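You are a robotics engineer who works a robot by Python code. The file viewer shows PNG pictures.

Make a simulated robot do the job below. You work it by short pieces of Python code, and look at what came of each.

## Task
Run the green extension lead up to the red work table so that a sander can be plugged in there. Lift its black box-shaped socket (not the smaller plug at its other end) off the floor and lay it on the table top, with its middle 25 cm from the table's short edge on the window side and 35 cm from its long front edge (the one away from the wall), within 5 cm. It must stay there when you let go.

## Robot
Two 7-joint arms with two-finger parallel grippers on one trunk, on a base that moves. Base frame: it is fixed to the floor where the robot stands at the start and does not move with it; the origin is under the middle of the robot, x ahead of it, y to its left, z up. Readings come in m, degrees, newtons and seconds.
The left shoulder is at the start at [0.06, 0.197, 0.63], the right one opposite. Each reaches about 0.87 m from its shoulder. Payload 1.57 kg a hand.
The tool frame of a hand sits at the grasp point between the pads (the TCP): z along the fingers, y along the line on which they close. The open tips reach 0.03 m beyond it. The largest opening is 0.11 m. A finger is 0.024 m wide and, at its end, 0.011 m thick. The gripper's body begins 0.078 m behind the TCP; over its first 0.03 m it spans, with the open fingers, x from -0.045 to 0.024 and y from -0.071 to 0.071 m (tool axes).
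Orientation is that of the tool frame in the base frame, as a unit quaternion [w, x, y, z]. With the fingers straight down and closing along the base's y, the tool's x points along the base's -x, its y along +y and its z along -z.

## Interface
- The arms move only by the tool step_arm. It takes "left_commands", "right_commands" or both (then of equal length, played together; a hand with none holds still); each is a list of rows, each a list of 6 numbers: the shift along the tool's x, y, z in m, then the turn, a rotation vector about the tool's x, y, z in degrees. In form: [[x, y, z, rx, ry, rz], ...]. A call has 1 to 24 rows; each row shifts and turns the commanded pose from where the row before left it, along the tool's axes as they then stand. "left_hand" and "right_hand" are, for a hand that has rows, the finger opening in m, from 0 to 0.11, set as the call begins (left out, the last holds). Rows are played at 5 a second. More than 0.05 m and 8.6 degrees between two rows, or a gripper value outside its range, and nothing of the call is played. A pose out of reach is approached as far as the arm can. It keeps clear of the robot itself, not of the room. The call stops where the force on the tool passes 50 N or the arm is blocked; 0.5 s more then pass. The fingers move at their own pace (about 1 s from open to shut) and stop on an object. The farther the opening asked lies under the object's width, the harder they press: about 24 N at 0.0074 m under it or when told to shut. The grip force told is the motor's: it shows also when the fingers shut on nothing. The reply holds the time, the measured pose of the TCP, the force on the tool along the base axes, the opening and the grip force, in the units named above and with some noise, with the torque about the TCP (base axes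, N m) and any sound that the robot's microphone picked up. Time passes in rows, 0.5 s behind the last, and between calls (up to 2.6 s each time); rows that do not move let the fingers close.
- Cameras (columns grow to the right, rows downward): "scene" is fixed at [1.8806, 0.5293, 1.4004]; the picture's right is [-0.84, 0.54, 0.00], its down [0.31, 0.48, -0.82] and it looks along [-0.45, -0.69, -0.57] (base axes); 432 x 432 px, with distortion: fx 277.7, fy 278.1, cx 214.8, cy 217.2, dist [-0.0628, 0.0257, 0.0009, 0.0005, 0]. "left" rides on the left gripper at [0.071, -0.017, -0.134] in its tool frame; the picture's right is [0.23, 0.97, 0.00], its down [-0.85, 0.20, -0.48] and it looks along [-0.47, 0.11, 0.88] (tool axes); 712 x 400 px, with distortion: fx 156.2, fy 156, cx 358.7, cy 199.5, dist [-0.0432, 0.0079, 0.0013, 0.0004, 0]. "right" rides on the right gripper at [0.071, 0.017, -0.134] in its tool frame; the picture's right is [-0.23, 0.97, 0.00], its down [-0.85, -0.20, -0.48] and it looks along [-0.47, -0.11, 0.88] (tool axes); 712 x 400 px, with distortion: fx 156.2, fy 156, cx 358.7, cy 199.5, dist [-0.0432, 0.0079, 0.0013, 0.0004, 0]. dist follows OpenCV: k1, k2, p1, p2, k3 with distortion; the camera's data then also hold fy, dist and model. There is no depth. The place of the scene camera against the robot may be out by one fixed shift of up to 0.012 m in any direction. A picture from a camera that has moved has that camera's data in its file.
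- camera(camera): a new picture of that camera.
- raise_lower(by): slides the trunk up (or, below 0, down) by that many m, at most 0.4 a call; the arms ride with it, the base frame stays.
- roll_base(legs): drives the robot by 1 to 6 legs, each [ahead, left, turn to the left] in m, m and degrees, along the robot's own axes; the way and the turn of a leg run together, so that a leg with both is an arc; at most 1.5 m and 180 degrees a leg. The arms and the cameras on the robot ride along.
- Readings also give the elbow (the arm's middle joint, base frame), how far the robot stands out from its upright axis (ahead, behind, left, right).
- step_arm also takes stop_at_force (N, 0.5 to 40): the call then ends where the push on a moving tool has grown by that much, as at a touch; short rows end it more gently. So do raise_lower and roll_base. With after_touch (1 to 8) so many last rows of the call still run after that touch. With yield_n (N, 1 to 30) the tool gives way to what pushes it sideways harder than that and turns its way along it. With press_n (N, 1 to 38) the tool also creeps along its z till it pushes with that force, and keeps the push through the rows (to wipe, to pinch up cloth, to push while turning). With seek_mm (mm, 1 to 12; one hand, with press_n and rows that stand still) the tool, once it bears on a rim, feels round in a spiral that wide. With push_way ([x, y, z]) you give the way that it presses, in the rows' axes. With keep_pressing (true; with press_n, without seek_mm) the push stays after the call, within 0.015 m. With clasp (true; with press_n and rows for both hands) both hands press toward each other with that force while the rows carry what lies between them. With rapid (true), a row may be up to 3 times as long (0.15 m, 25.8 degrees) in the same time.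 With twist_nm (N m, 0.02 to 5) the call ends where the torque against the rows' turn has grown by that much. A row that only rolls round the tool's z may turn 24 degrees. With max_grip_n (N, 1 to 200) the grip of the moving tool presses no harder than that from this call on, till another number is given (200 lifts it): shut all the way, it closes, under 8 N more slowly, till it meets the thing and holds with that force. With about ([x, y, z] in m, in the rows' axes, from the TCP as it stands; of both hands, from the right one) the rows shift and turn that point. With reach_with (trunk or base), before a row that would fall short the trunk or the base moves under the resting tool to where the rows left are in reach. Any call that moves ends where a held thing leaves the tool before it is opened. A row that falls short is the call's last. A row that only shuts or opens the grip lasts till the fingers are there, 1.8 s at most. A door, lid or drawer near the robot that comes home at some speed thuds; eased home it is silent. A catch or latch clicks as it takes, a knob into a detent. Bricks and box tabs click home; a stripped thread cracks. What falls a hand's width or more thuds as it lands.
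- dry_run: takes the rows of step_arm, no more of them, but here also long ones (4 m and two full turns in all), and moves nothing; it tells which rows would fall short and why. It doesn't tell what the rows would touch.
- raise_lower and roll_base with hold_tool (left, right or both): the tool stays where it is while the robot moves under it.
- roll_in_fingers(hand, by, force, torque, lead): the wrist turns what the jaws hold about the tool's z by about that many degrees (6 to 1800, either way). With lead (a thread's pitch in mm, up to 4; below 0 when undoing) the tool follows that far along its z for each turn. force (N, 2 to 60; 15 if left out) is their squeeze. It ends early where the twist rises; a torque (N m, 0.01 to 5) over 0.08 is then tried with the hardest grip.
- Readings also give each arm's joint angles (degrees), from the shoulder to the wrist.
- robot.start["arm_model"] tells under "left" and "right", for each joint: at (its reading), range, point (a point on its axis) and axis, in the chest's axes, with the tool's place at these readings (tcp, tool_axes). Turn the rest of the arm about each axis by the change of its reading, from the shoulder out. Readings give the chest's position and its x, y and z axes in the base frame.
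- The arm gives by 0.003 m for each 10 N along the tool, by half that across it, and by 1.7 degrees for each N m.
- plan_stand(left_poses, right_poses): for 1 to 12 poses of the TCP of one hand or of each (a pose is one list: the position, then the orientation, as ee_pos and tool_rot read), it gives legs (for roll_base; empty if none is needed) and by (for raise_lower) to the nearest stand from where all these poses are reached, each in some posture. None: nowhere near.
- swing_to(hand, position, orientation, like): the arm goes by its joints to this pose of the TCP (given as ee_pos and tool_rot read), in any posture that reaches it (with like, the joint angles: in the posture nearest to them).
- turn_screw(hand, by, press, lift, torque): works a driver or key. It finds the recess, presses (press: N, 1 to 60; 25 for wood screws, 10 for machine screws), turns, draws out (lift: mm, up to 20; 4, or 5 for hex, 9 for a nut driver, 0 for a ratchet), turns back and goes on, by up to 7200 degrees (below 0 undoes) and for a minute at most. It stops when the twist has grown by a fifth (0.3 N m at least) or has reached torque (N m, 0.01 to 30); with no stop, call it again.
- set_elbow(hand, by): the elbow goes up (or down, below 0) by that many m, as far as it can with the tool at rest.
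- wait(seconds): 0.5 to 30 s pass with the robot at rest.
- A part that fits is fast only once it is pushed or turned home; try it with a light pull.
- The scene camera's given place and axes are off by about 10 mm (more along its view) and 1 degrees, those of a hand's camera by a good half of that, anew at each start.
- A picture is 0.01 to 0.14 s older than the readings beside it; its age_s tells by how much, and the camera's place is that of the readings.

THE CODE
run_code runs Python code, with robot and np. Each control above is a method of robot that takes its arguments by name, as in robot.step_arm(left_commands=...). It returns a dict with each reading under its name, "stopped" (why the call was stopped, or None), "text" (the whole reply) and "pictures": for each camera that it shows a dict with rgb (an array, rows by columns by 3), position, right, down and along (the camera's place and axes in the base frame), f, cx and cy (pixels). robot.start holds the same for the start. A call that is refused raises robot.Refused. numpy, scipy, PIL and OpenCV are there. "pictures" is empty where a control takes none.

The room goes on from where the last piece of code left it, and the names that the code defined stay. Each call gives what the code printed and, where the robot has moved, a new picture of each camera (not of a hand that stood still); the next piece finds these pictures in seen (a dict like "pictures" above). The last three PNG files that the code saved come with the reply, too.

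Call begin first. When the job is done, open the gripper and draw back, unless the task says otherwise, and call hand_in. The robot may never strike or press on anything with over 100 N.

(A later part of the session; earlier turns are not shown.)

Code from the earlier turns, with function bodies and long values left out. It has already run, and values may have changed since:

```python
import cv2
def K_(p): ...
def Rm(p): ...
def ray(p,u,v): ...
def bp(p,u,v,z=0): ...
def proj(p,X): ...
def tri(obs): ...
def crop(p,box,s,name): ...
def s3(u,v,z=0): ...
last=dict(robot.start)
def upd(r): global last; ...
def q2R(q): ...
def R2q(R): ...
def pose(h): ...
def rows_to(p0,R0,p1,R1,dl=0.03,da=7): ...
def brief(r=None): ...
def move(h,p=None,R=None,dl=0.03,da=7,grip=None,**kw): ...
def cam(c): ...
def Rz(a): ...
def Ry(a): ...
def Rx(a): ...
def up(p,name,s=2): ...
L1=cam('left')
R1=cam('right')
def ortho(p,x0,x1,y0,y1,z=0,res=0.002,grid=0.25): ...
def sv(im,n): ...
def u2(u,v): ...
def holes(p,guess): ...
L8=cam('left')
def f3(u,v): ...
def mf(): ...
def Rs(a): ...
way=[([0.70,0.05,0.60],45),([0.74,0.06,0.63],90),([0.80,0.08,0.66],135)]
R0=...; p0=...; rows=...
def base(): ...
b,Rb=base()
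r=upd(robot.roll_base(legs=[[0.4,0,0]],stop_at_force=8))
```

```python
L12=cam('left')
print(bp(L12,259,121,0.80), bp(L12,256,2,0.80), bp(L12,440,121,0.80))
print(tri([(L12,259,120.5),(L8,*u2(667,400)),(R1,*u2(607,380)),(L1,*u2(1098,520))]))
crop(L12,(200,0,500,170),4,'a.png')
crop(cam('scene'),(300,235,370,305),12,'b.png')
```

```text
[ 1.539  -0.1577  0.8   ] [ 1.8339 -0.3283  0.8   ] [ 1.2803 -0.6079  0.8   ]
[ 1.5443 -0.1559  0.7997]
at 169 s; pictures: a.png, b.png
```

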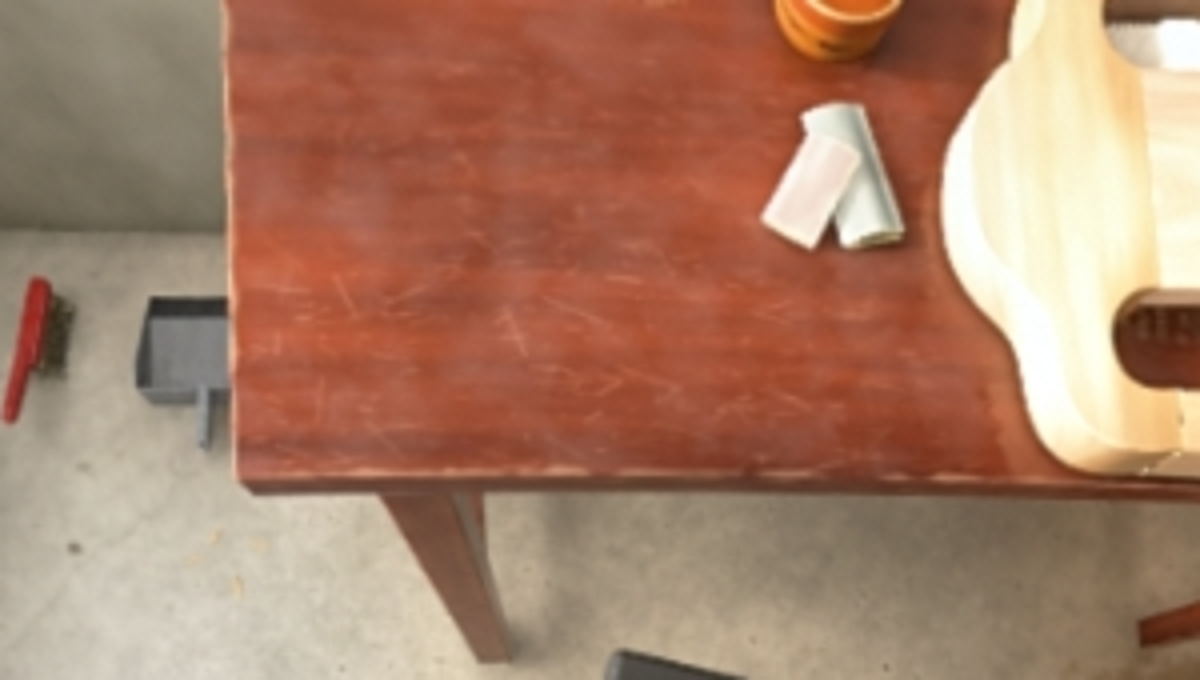

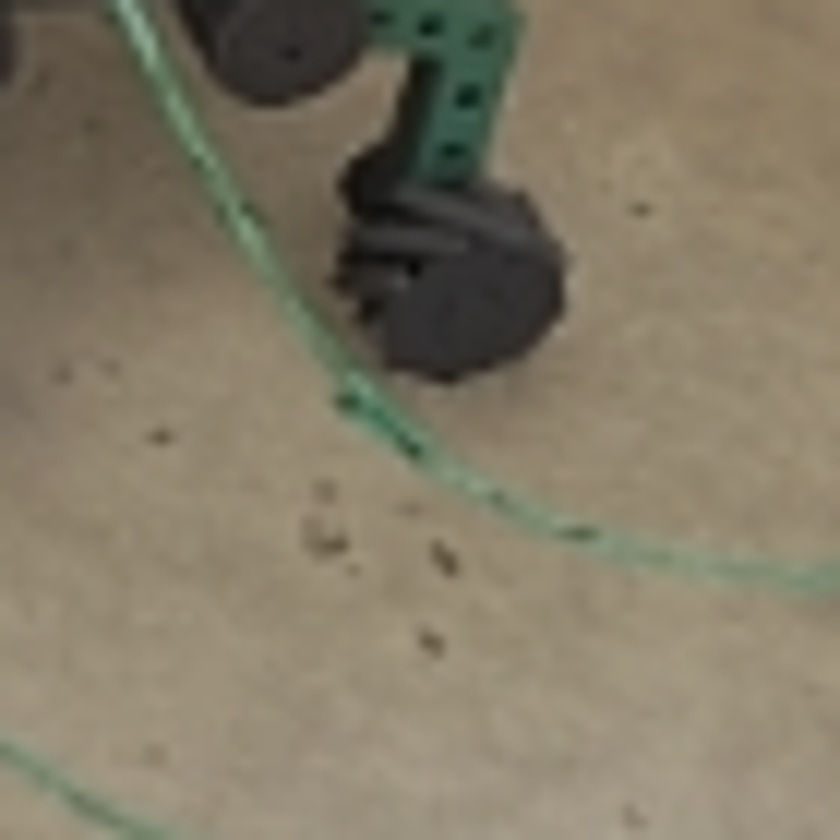

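```python
C=np.array([1.542,-0.157,0.80]); eu=Rz(-120)[:,0]; ev=Rz(-30)[:,0]
def T(u,v,h=0): return C+u*eu+v*ev+np.array([0,0,h])
def uv(p): d=np.array(p)-C; return np.array([d@eu,d@ev,d[2]])
print(uv(base()[0]))
r=upd(robot.roll_base(legs=[[0.35,0.04,0]],stop_at_force=8)); brief(r); mf()
print(uv(base()[0]),uv(pose('left')[0]))
for a in (135,145):
  p0,R0=pose('left')
  rows=rows_to(p0,R0,T(0.25,0.42,0.25),Rs(a),dl=0.2,da=20)+rows_to(T(0.25,0.42,0.25),Rs(a),T(0.25,0.34,0.03),Rs(a),dl=0.05)
  print(robot.dry_run(left_commands=rows)['text'])
crop(cam('scene'),(60,60,432,400),3.5,'a.png')
```

```text
[ 0.7629 -0.7109 -0.8   ]
t 176.3 | stopped None | left_ee_pos [1.5473, -0.3742, 1.0796] | left_tool_rot [0.1, 0.893, -0.367, 0.239] | left_force [-0.5, -0.1, -1.4] | left_finger_gap 0.0392 | right_ee_pos [0.9952, -1.0018, 1.0401] | right_tool_rot [-0.002, 0.261, 0.965, 0.001] | right_force [-0.4, 0.2, 0.2] | right_finger_gap 0.11 | robot x, y, heading [0.8614, -0.5985, -29.9] | trunk travel left (down, up) [-0.762, 0.228] | 
F [-0.36, 0.08, -1.29] pos [1.5472, -0.3738, 1.0795] gap 0.0392
[ 0.7226 -0.3688 -0.8   ] [0.1852 0.1129 0.2795]
left hand would fall short: row 2, 3, 4, 5, 6, 7 (row 2: the arm is stretched; short by 0.081 m and 0.0 degrees; the last pose is in reach with the trunk moved by -0.15 m; with reach_with the robot looks for a place from which the rows are in reach)
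left hand would fall short: row 2, 3, 4, 5, 6, 7 (row 2: the arm is stretched; short by 0.067 m and 2.0 degrees; the last pose is in reach with the trunk moved by -0.1 m; with reach_with the robot looks for a place from which the rows are in reach)
at 177 s; pictures: scene, right, left, a.png
```

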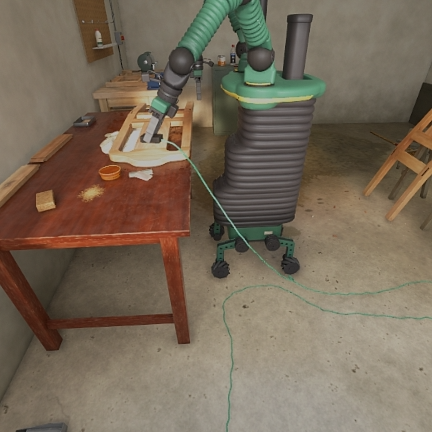

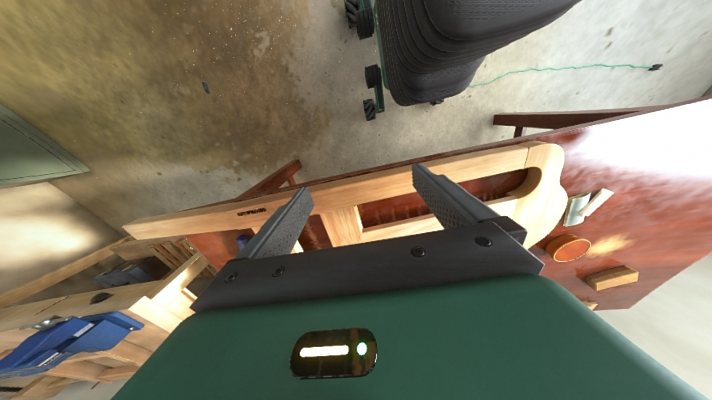

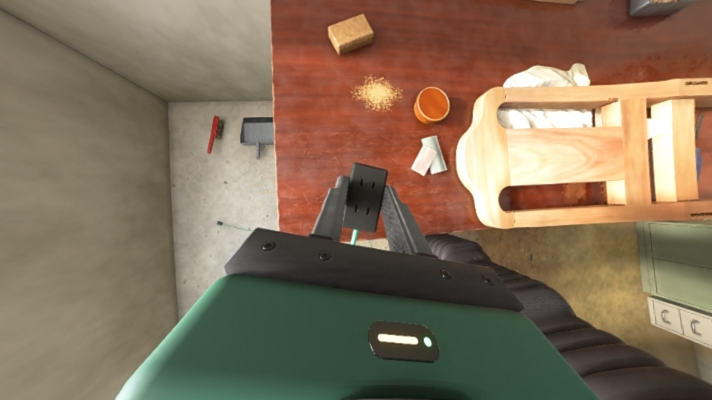

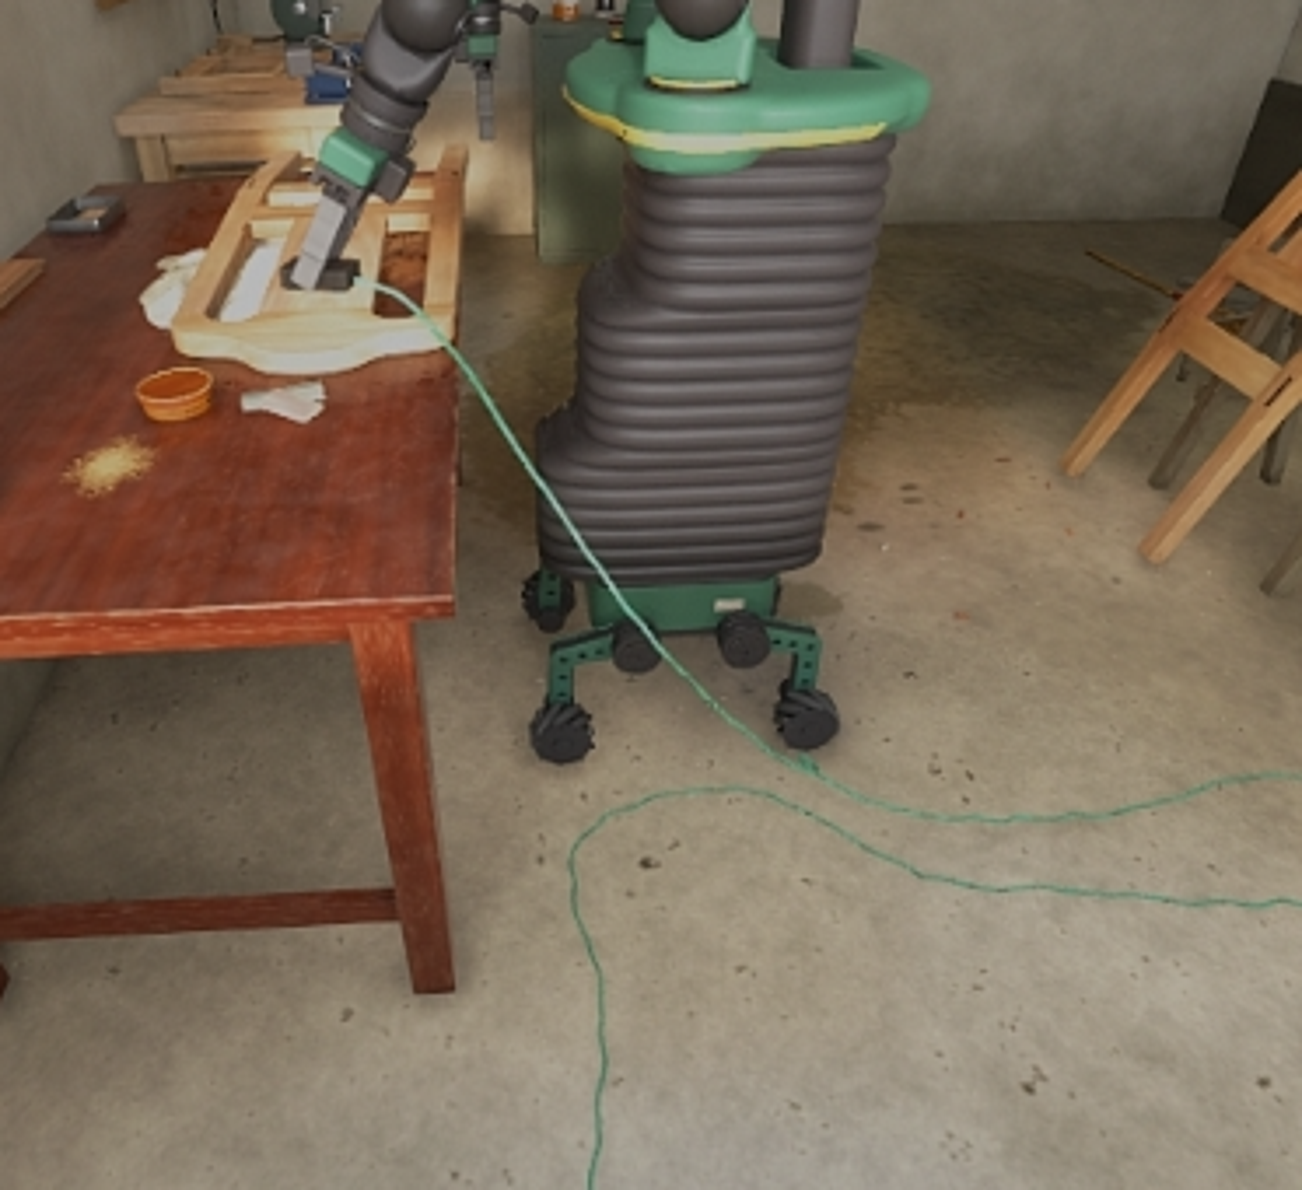

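```python
r=upd(robot.roll_base(legs=[[0.06,0.0,0]],stop_at_force=8)); brief(r)
print(uv(base()[0]))
r=upd(robot.raise_lower(by=0.2,stop_at_force=8)); brief(r)
p0,R0=pose('left'); pt=T(0.24,0.27,0.72)
print(robot.dry_run(left_commands=rows_to(p0,R0,pt,Rs(142),dl=0.02))['text'])
r=move('left',pt,Rs(142),dl=0.015,stop_at_force=8); print(r['text']); mf()
crop(cam('scene'),(60,0,432,400),3,'a.png')
```

```text
t 179.3 | stopped None | left_ee_pos [1.5981, -0.4042, 1.0804] | left_tool_rot [0.099, 0.894, -0.366, 0.239] | left_force [0.0, 0.4, -1.0] | left_finger_gap 0.0392 | right_ee_pos [1.0474, -1.0312, 1.0405] | right_tool_rot [-0.001, 0.261, 0.965, 0.001] | right_force [0.1, 0.2, 0.7] | right_finger_gap 0.11 | robot x, y, heading [0.9109, -0.6271, -30.1] | trunk travel left (down, up) [-0.762, 0.228] | 
[ 0.7227 -0.3115 -0.8   ]
t 192.4 | stopped None | left_ee_pos [1.6008, -0.4049, 1.2789] | left_tool_rot [0.1, 0.893, -0.367, 0.239] | left_force [0.3, -0.2, -1.4] | left_finger_gap 0.0392 | right_ee_pos [1.0484, -1.0318, 1.2391] | right_tool_rot [-0.002, 0.261, 0.965, 0.001] | right_force [0.1, -0.1, -0.4] | right_finger_gap 0.11 | robot x, y, heading [0.9107, -0.6271, -30.1] | trunk travel left (down, up) [-0.962, 0.028] | 
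every row is in reach
t: 203.6
left_ee_pos: [1.6546, -0.5001, 1.5236]
left_tool_rot: [0.088, 0.914, -0.313, 0.243]
left_force: [0.1, 0.3, -1.8]
left_moment: [-0.03, -0.08, 0.0]
left_finger_gap: 0.0392
left_grip_force: 23.8
left_joint angles: [41.1, 30.7, 6.3, 62.2, 19.1, 66.5, 131.4]
left_elbow: [1.2491, -0.4531, 1.7184]
right_ee_pos: [1.0484, -1.0321, 1.2391]
right_tool_rot: [-0.002, 0.261, 0.965, 0.001]
right_force: [0.8, 0.6, 0.0]
right_moment: [-0.01, -0.03, -0.03]
right_finger_gap: 0.11
right_grip_force: 0.0
right_joint angles: [35.7, 16.5, 18.5, 141.3, -12.9, 23.6, -5.9]
right_elbow: [0.9274, -0.9348, 1.7525]
left joints allow a turn about the tool's z of: [330.0, -40.0]
trunk travel left (down, up): [-0.962, 0.028]
robot x, y, heading: [0.9107, -0.6271, -30.1]
stands out: [0.608, 0.326, 0.556, 0.352]
chest position: [0.9154, -0.6294, 1.4648]
chest axes: [[0.8658, -0.5004, -0.002], [0.5004, 0.8658, -0.0008], [0.0022, -0.0003, 1.0]]
F [-0.34, -0.28, -1.51] pos [1.6545, -0.5, 1.5237] gap 0.0392
at 205 s; pictures: scene, right, left, a.png
```

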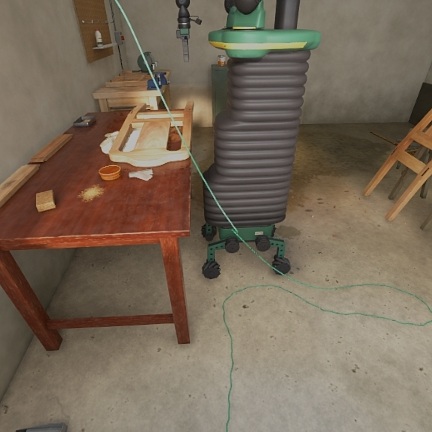

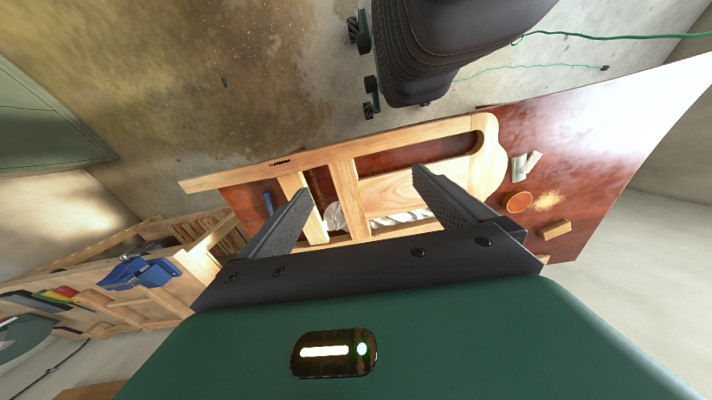

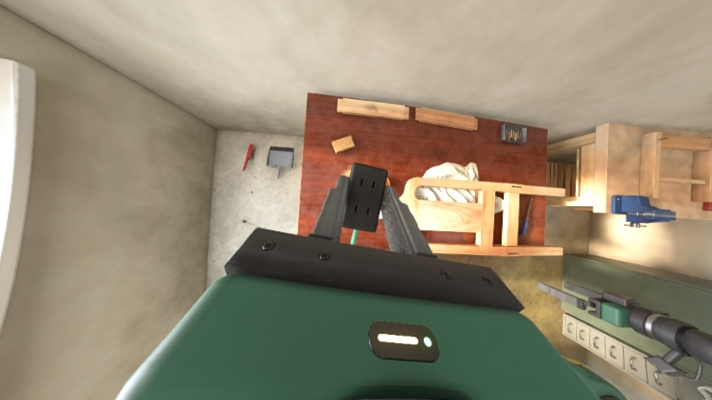

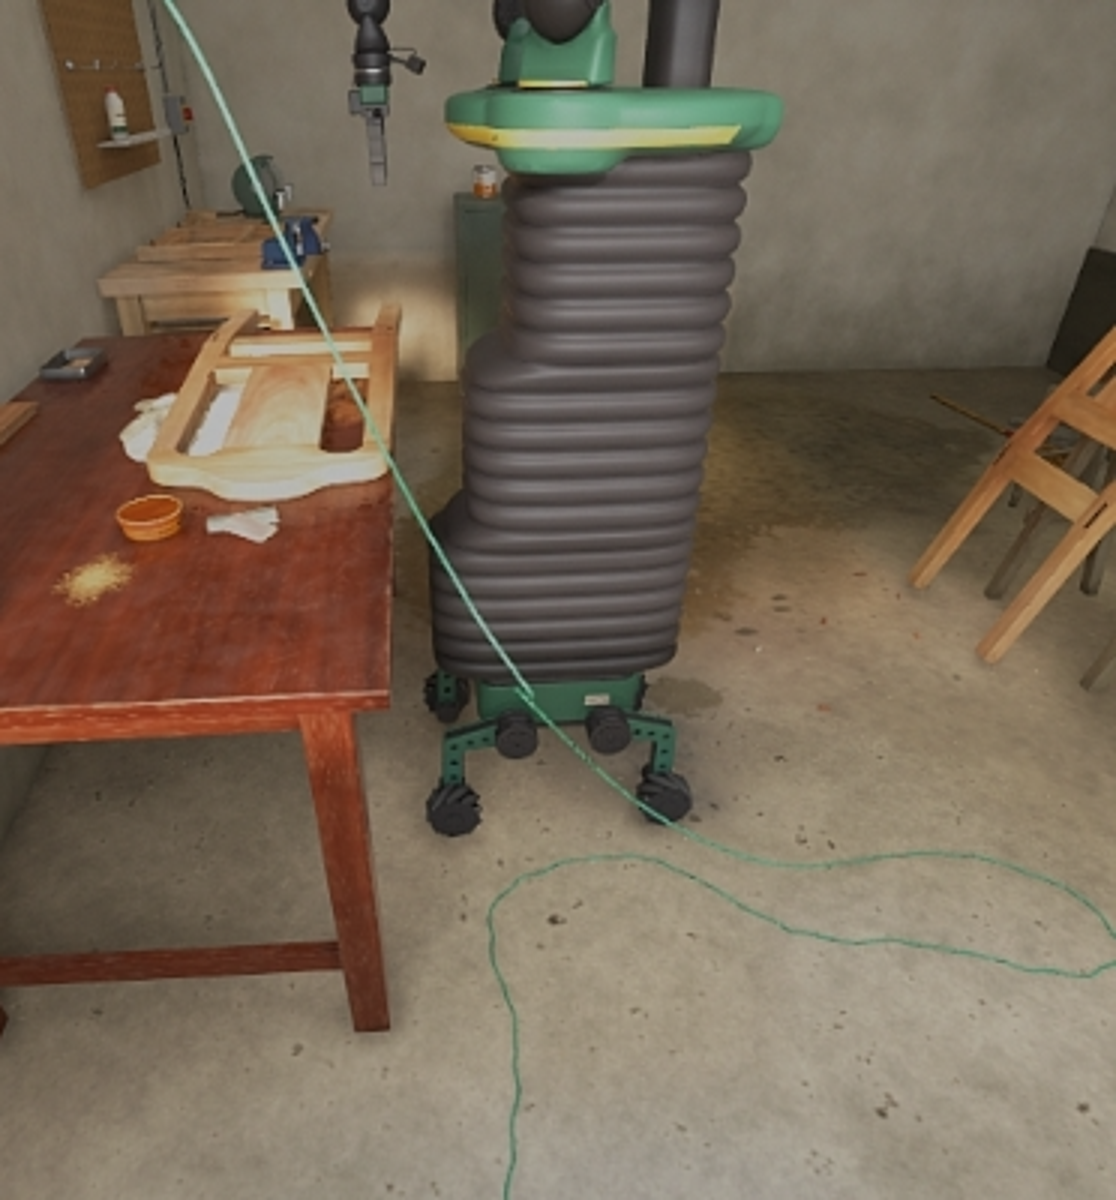

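```python
pr,Rr=pose('right'); b,Rb=base()
r=move('right',pr+[0,0,0.1]); brief(r)
r=upd(robot.raise_lower(by=-0.27,stop_at_force=8)); brief(r)
A=142; off=0.009*Rz(A)[:,0]
pt=T(0.25,0.35,0.034)+off
p0,R0=pose('left')
print(robot.dry_run(left_commands=rows_to(p0,R0,pt+[0,0,0.08],Rs(A),dl=0.03)+rows_to(pt+[0,0,0.08],Rs(A),pt,Rs(A)))['text'])
r=move('left',pt+[0,0,0.08],Rs(A),dl=0.015,stop_at_force=6); print(r['text']); mf()
crop(cam('scene'),(20,60,432,400),3,'a.png')
```

```text
t 206.5 | stopped None | left_ee_pos [1.6544, -0.4996, 1.5236] | left_tool_rot [0.088, 0.914, -0.313, 0.243] | left_force [-0.1, -0.4, -1.4] | left_finger_gap 0.0392 | right_ee_pos [1.0457, -1.0325, 1.3382] | right_tool_rot [-0.002, 0.261, 0.965, 0.002] | right_force [0.1, -0.9, 0.0] | right_finger_gap 0.11 | robot x, y, heading [0.9107, -0.6271, -30.1] | trunk travel left (down, up) [-0.962, 0.028] | 
t 223.8 | stopped None | left_ee_pos [1.6536, -0.4993, 1.2536] | left_tool_rot [0.087, 0.914, -0.313, 0.242] | left_force [-0.8, 0.3, -0.5] | left_finger_gap 0.0392 | right_ee_pos [1.0468, -1.0326, 1.0681] | right_tool_rot [-0.002, 0.261, 0.965, 0.001] | right_force [-0.3, 0.1, 0.0] | right_finger_gap 0.11 | robot x, y, heading [0.9107, -0.627, -30.1] | trunk travel left (down, up) [-0.692, 0.298] | 
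every row is in reach
t: 238.2
left_ee_pos: [1.7155, -0.5413, 0.9136]
left_tool_rot: [0.088, 0.914, -0.315, 0.241]
left_force: [0.3, -0.6, -0.2]
left_moment: [-0.01, 0.03, -0.02]
left_finger_gap: 0.0392
left_grip_force: 23.8
left_joint angles: [38.0, 65.2, 10.7, 65.2, 21.7, 29.7, 119.6]
left_elbow: [1.3548, -0.4545, 1.2944]
right_ee_pos: [1.047, -1.0325, 1.0682]
right_tool_rot: [-0.002, 0.261, 0.965, 0.001]
right_force: [0.2, -0.4, 0.0]
right_moment: [-0.03, -0.04, 0.02]
right_finger_gap: 0.11
right_grip_force: 0.0
right_joint angles: [36.9, -1.2, 18.1, 136.6, 0.6, 44.6, -19.1]
right_elbow: [0.8891, -0.8499, 1.5098]
left joints allow a turn about the tool's z of: [340.0, -70.0]
trunk travel left (down, up): [-0.692, 0.298]
robot x, y, heading: [0.9107, -0.627, -30.1]
stands out: [0.68, 0.326, 0.551, 0.354]
chest position: [0.9141, -0.6285, 1.1961]
chest axes: [[0.8658, -0.5004, -0.0022], [0.5004, 0.8658, -0.0011], [0.0025, -0.0001, 1.0]]
F [-0.09, 0.03, -0.64] pos [1.7153, -0.5411, 0.9138] gap 0.0392
at 239 s; pictures: scene, right, left, a.png
```

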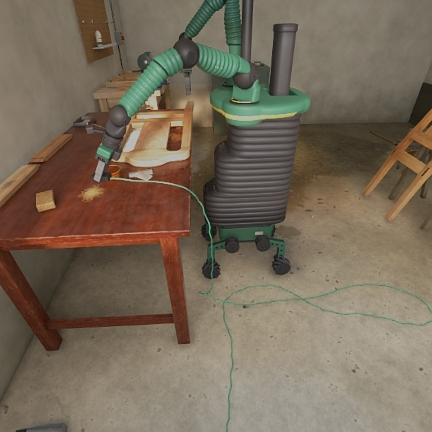

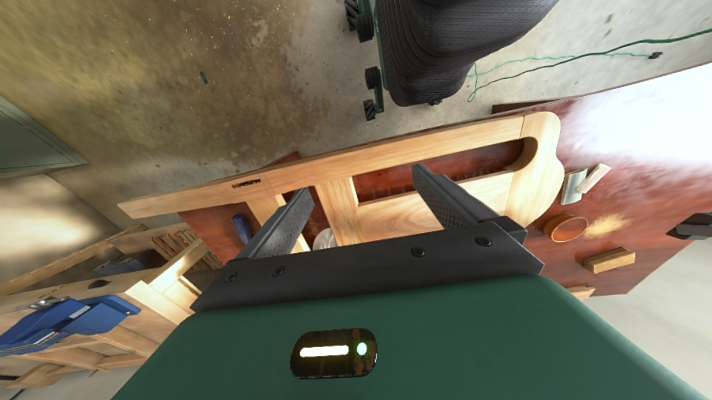

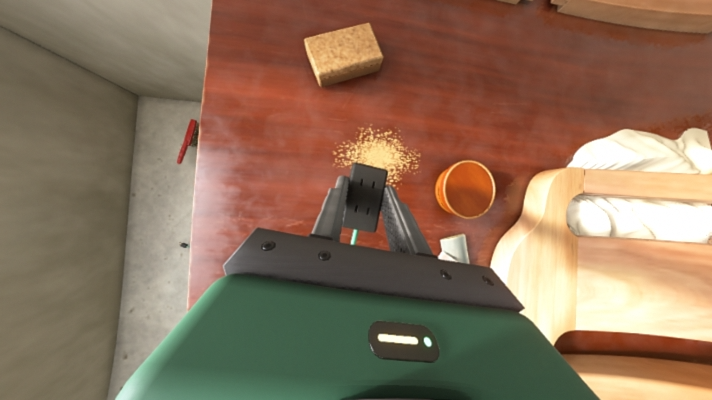

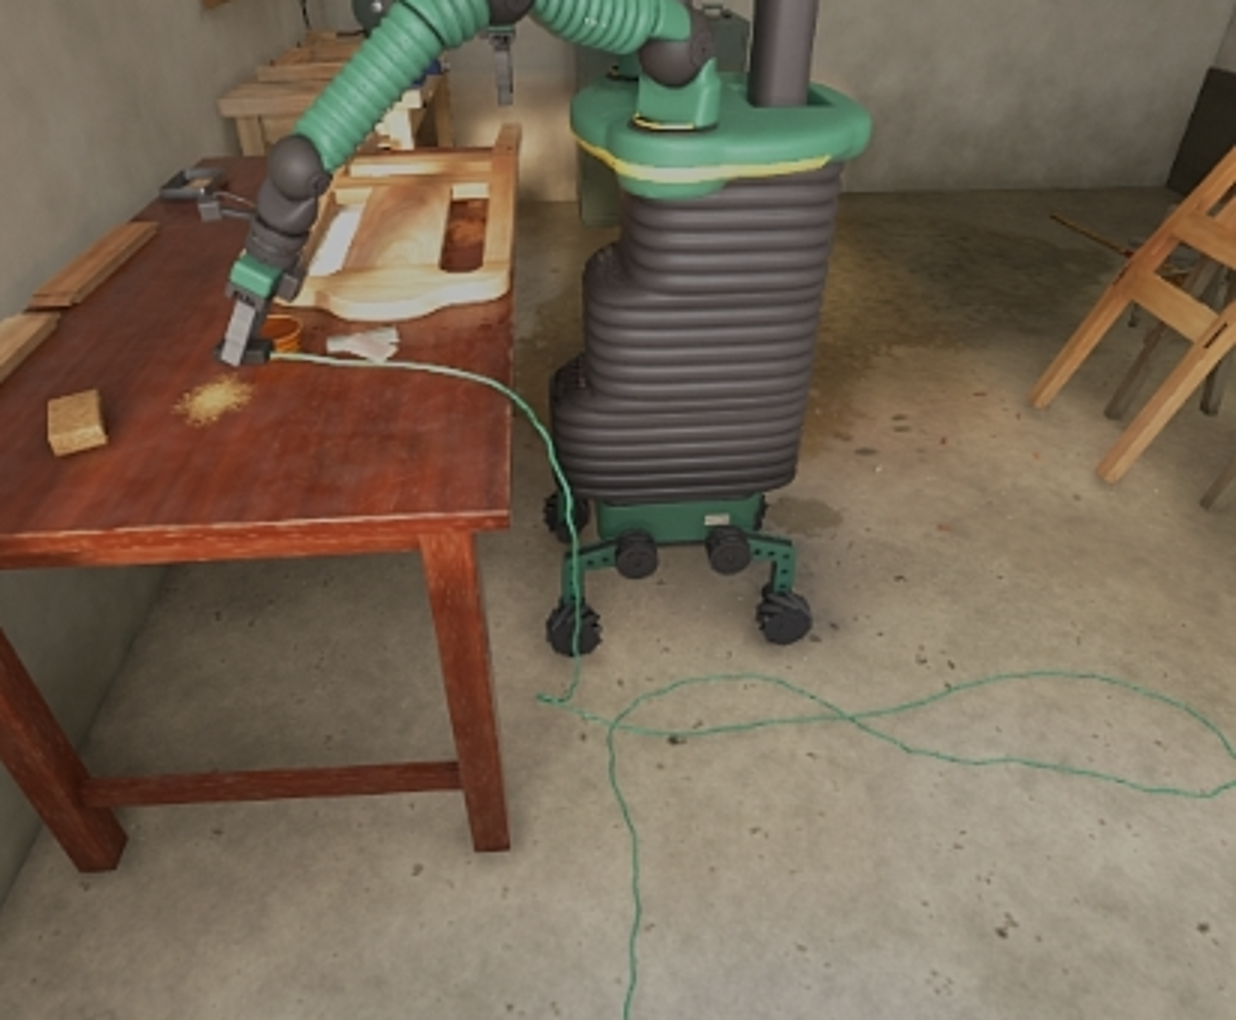

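```python
L13=cam('left')
for q in [(211,5),(202,100),(195,200),(188,300)]: print(uv(bp(L13,*q,0.80)))
print('sawdust',uv(bp(L13,377,155,0.80)))
r=move('left',pt+[0,0,0.02],Rs(A),dl=0.01,stop_at_force=4); brief(r)
if not r['stopped']:
    r=move('left',pt+[0,0,-0.012],Rs(A),dl=0.002,stop_at_force=2.5); brief(r)
mf(); print(uv(pose('left')[0]))
crop(cam('scene'),(60,150,220,250),7,'a.png')
crop(cam('left'),(260,120,460,280),4,'b.png')
```

```text
[-0.0027  0.649   0.    ]
[-0.0016  0.4883  0.    ]
[0.0021 0.3274 0.    ]
[0.001  0.1697 0.    ]
sawdust [0.2887 0.4239 0.    ]
t 242.0 | stopped None | left_ee_pos [1.7131, -0.545, 0.8529] | left_tool_rot [0.087, 0.914, -0.314, 0.242] | left_force [-0.5, 0.1, -0.6] | left_finger_gap 0.0392 | right_ee_pos [1.0469, -1.0324, 1.0682] | right_tool_rot [-0.002, 0.261, 0.965, 0.001] | right_force [0.1, 0.8, 0.8] | right_finger_gap 0.11 | robot x, y, heading [0.9107, -0.627, -30.1] | trunk travel left (down, up) [-0.692, 0.298] | 
STOP stopped in row 11 (left hand): the force on the tool changed by as much as was asked; the commanded pose now lies on the row's line, as far along as the tool got
t 244.7 | stopped stopped in row 11 (left hand): the force on the tool changed by as much as was asked; the commanded pose now lies on the row's line, as far along as the tool got | left_ee_pos [1.712, -0.5429, 0.8359] | left_tool_rot [0.086, 0.914, -0.314, 0.24] | left_force [0.1, -0.2, 0.4] | left_finger_gap 0.0392 | right_ee_pos [1.0468, -1.0325, 1.0682] | right_tool_rot [-0.002, 0.261, 0.965, 0.001] | right_force [0.2, 0.6, 0.2] | right_finger_gap 0.11 | robot x, y, heading [0.9107, -0.627, -30.1] | trunk travel left (down, up) [-0.693, 0.297] | 
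F [0.02, -0.1, 0.4] pos [1.712, -0.5428, 0.8359] gap 0.0392
[0.2491 0.3401 0.0359]
at 246 s; pictures: scene, left, a.png, b.png
```

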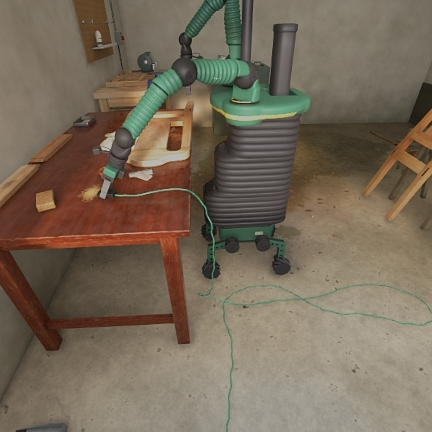

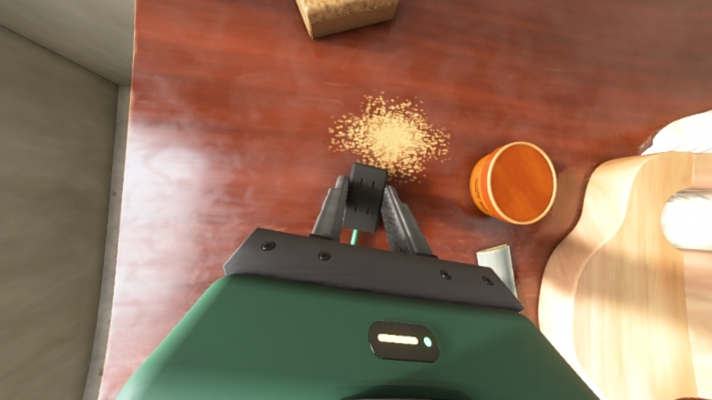

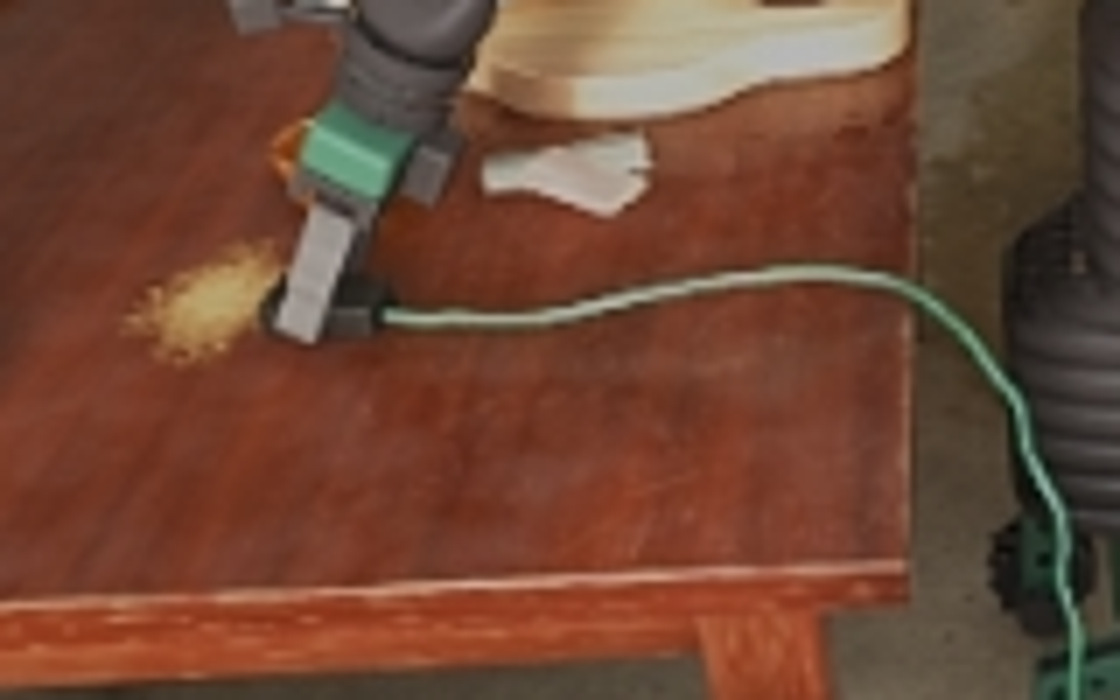

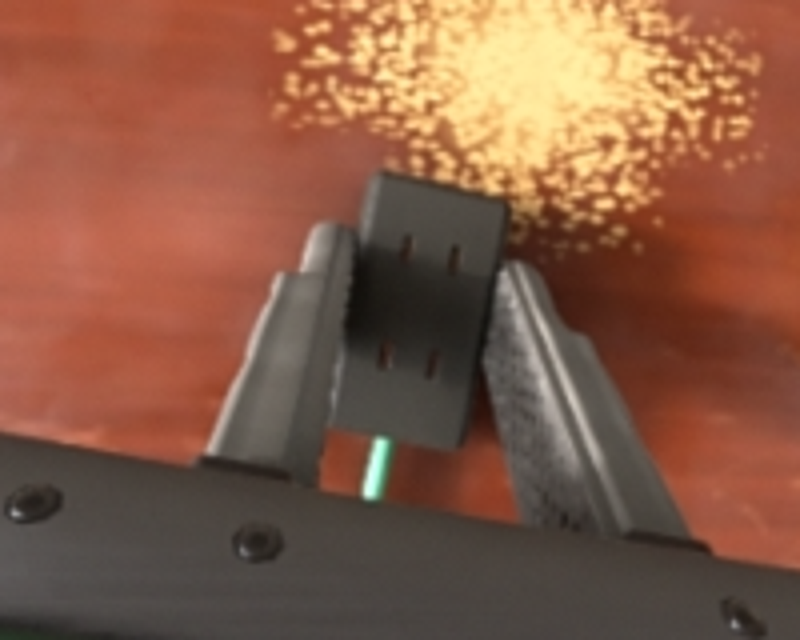

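```python
La=cam('left')
r=upd(robot.step_arm(left_commands=[[0]*6]*5,left_hand=0.052)); brief(r)
Lb=cam('left')
r=upd(robot.wait(seconds=4)); Lc=cam('left')
im=np.hstack([cv2.resize(x['rgb'][130:260,300:440],None,fx=3.3,fy=3.3,interpolation=cv2.INTER_CUBIC) for x in (La,Lb,Lc)]); sv(im,'a.png')
```

```text
t 247.1 | stopped None | left_ee_pos [1.7129, -0.5432, 0.8339] | left_tool_rot [0.083, 0.914, -0.315, 0.242] | left_force [-0.5, 0.6, 0.5] | left_finger_gap 0.052 | right_ee_pos [1.0468, -1.0325, 1.0682] | right_tool_rot [-0.002, 0.261, 0.965, 0.001] | right_force [-0.2, -0.4, 0.0] | right_finger_gap 0.11 | robot x, y, heading [0.9107, -0.6271, -30.1] | trunk travel left (down, up) [-0.693, 0.297] |
at 251 s; pictures: scene, left, a.png
```

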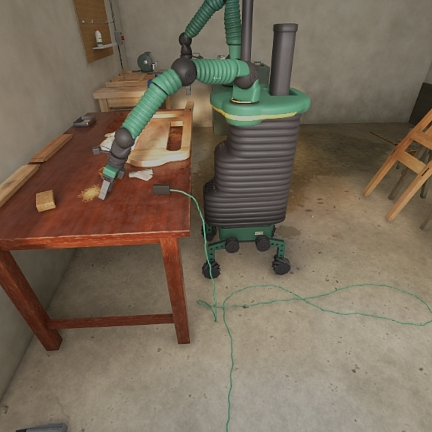

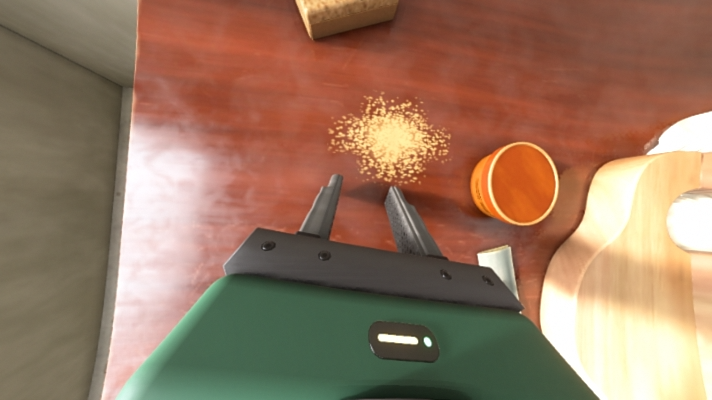

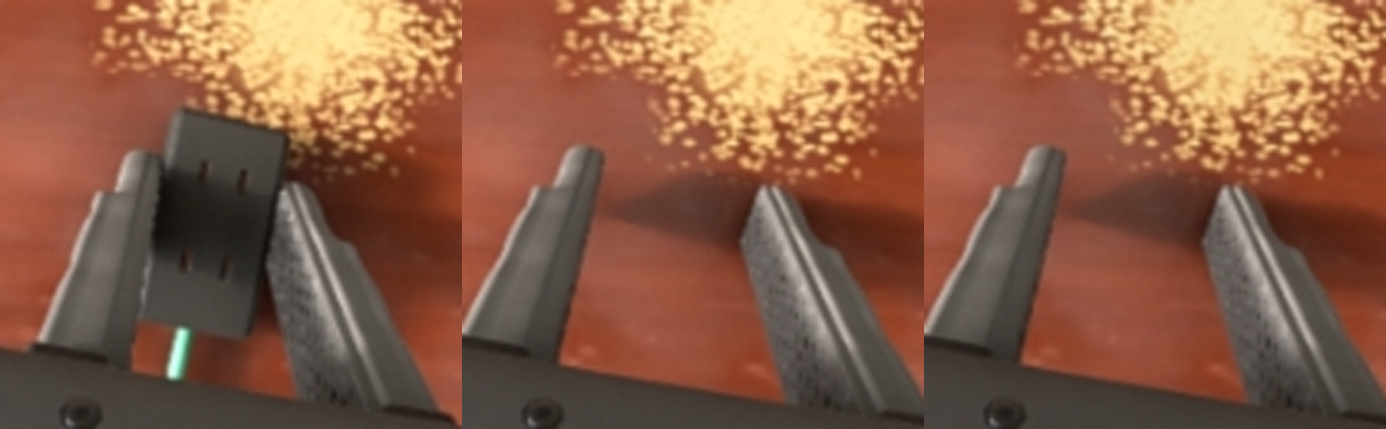

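```python
crop(cam('scene'),(130,160,290,340),6.5,'a.png')
r=move('left',T(0.25,0.30,0.16),Rs(A),dl=0.02,grip=0.08); 
r=move('left',T(0.25,0.06,0.14),Rs(A),dl=0.02); brief(r)
L14=cam('left')
crop(cam('scene'),(130,160,290,340),6.5,'b.png')
```

```text
t 256.7 | stopped None | left_ee_pos [1.4683, -0.4029, 0.938] | left_tool_rot [0.087, 0.913, -0.313, 0.247] | left_force [0.0, 1.3, 0.2] | left_finger_gap 0.0799 | right_ee_pos [1.0467, -1.0323, 1.0685] | right_tool_rot [-0.002, 0.261, 0.965, 0.001] | right_force [0.3, -0.4, -1.0] | right_finger_gap 0.11 | robot x, y, heading [0.9107, -0.627, -30.1] | trunk travel left (down, up) [-0.693, 0.297] |
at 257 s; pictures: scene, left, a.png, b.png
```

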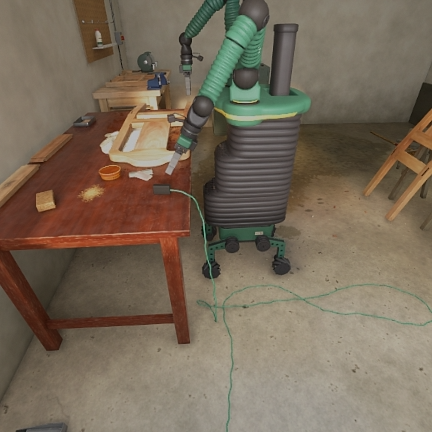

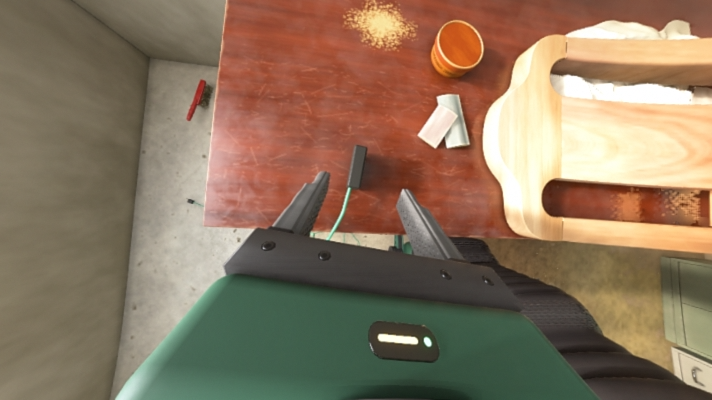

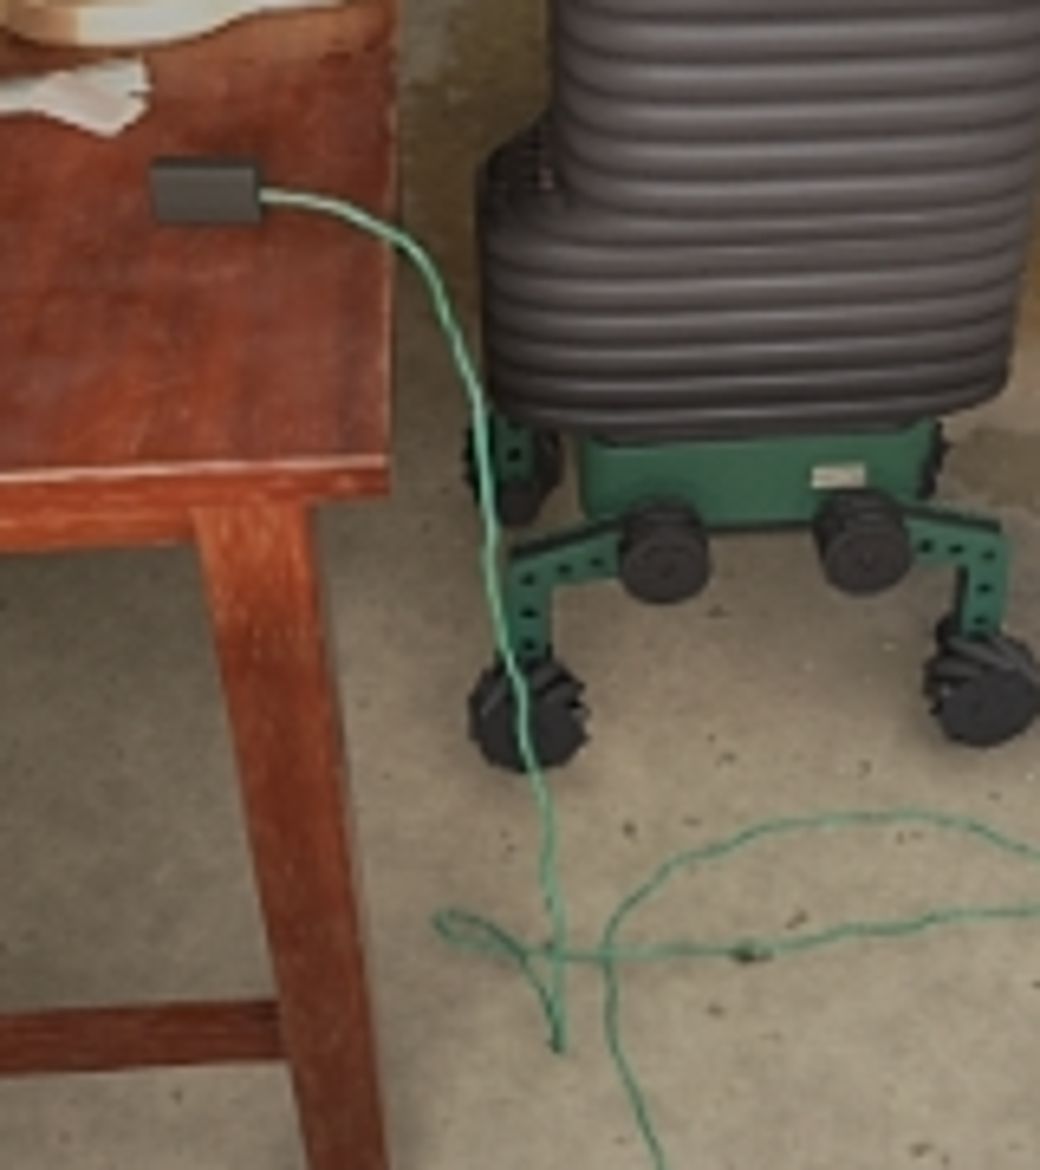

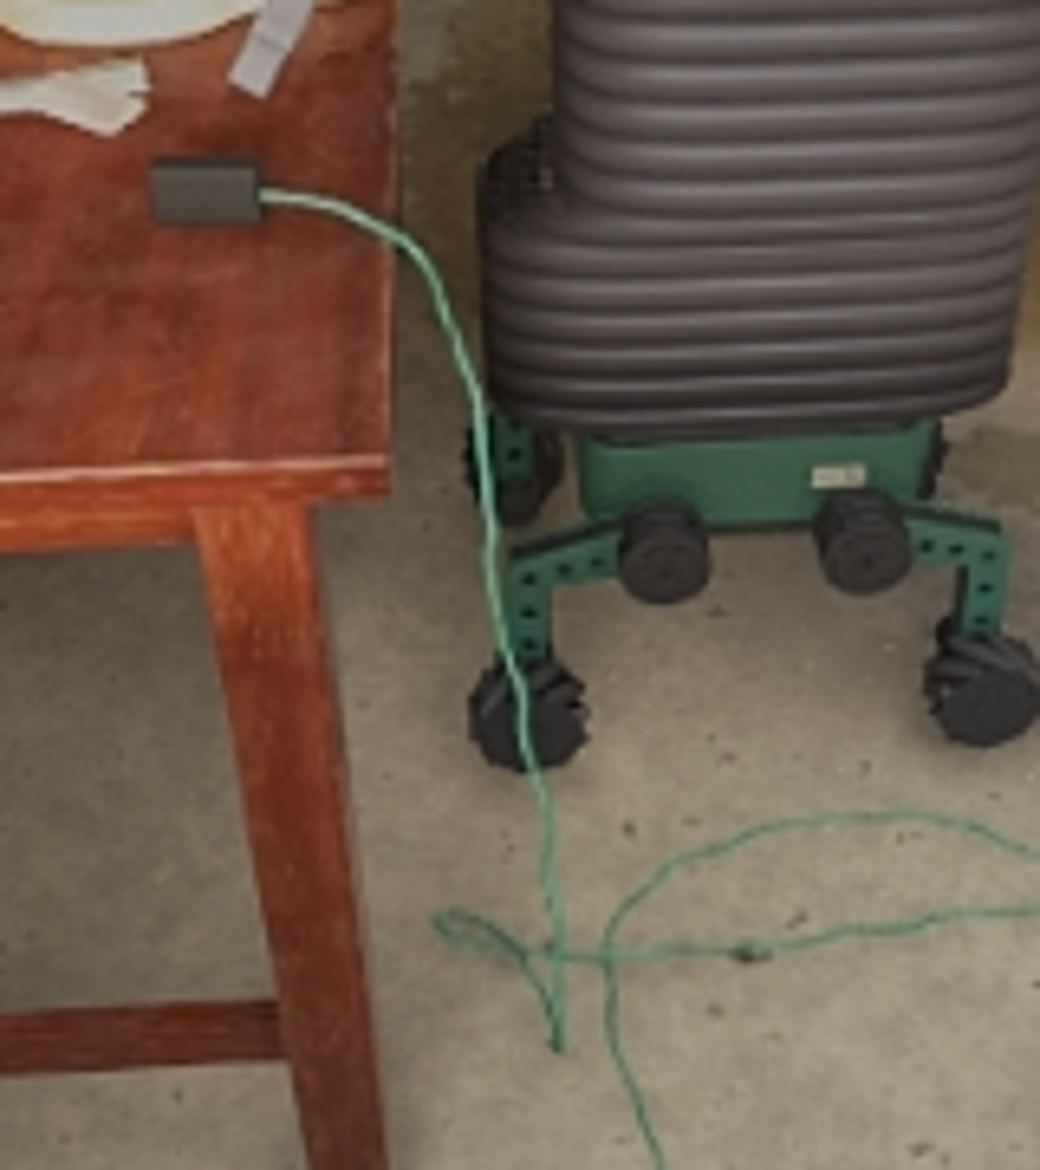

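```python
import time
t0=time.time()
for i in range(3):
    r=upd(robot.wait(seconds=8)); print(r['left_mean force'],r['right_mean force'])
print(time.time()-t0, r['text'])
L15=cam('left'); R3=cam('right')
crop(L15,(290,120,430,250),7,'a.png')
print(proj(R3,T(0.27,0.11,0.02)))
crop(R3,(540,60,712,200),6,'b.png')
print([uv(bp(L15,*q,0.84)) for q in [(354,145),(367,147),(361,188),(348,186)]])
```

```text
[0.03, 0.03, -0.02] [0.05, -0.01, 0.0]
[0.08, 0.1, 0.04] [0.0, 0.03, 0.09]
[0.08, 0.05, 0.08] [0.01, -0.06, 0.03]
23.567181825637817 t: 280.7
left_ee_pos: [1.4685, -0.4038, 0.9374]
left_tool_rot: [0.087, 0.913, -0.313, 0.246]
left_force: [-0.5, 0.3, -0.4]
left_mean force: [0.08, 0.05, 0.08]
left_moment: [0.03, -0.02, 0.01]
left_finger_gap: 0.0799
left_grip_force: 0.1
left_joint angles: [90.6, 43.1, 37.8, 124.7, 24.7, 9.3, 84.7]
left_elbow: [1.1961, -0.2967, 1.4049]
right_ee_pos: [1.0471, -1.0326, 1.0684]
right_tool_rot: [-0.002, 0.261, 0.965, 0.001]
right_force: [0.2, 0.2, 0.3]
right_mean force: [0.01, -0.06, 0.03]
right_moment: [0.0, 0.01, -0.03]
right_finger_gap: 0.11
right_grip_force: 0.1
right_joint angles: [36.9, -1.0, 18.1, 136.4, 0.5, 44.7, -18.9]
right_elbow: [0.8856, -0.8475, 1.5096]
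trunk travel left (down, up): [-0.693, 0.297]
robot x, y, heading: [0.9107, -0.627, -30.1]
stands out: [0.401, 0.327, 0.541, 0.354]
chest position: [0.9139, -0.6285, 1.1953]
chest axes: [[0.8658, -0.5004, -0.0011], [0.5004, 0.8658, -0.0011], [0.0015, 0.0005, 1.0]]
[[697.0021 116.8574]]
[array([0.2507, 0.1496, 0.04  ]), array([0.2721, 0.1485, 0.04  ]), array([0.2663, 0.0807, 0.04  ]), array([0.2452, 0.0824, 0.04  ])]
at 281 s; pictures: scene, a.png, b.png
```

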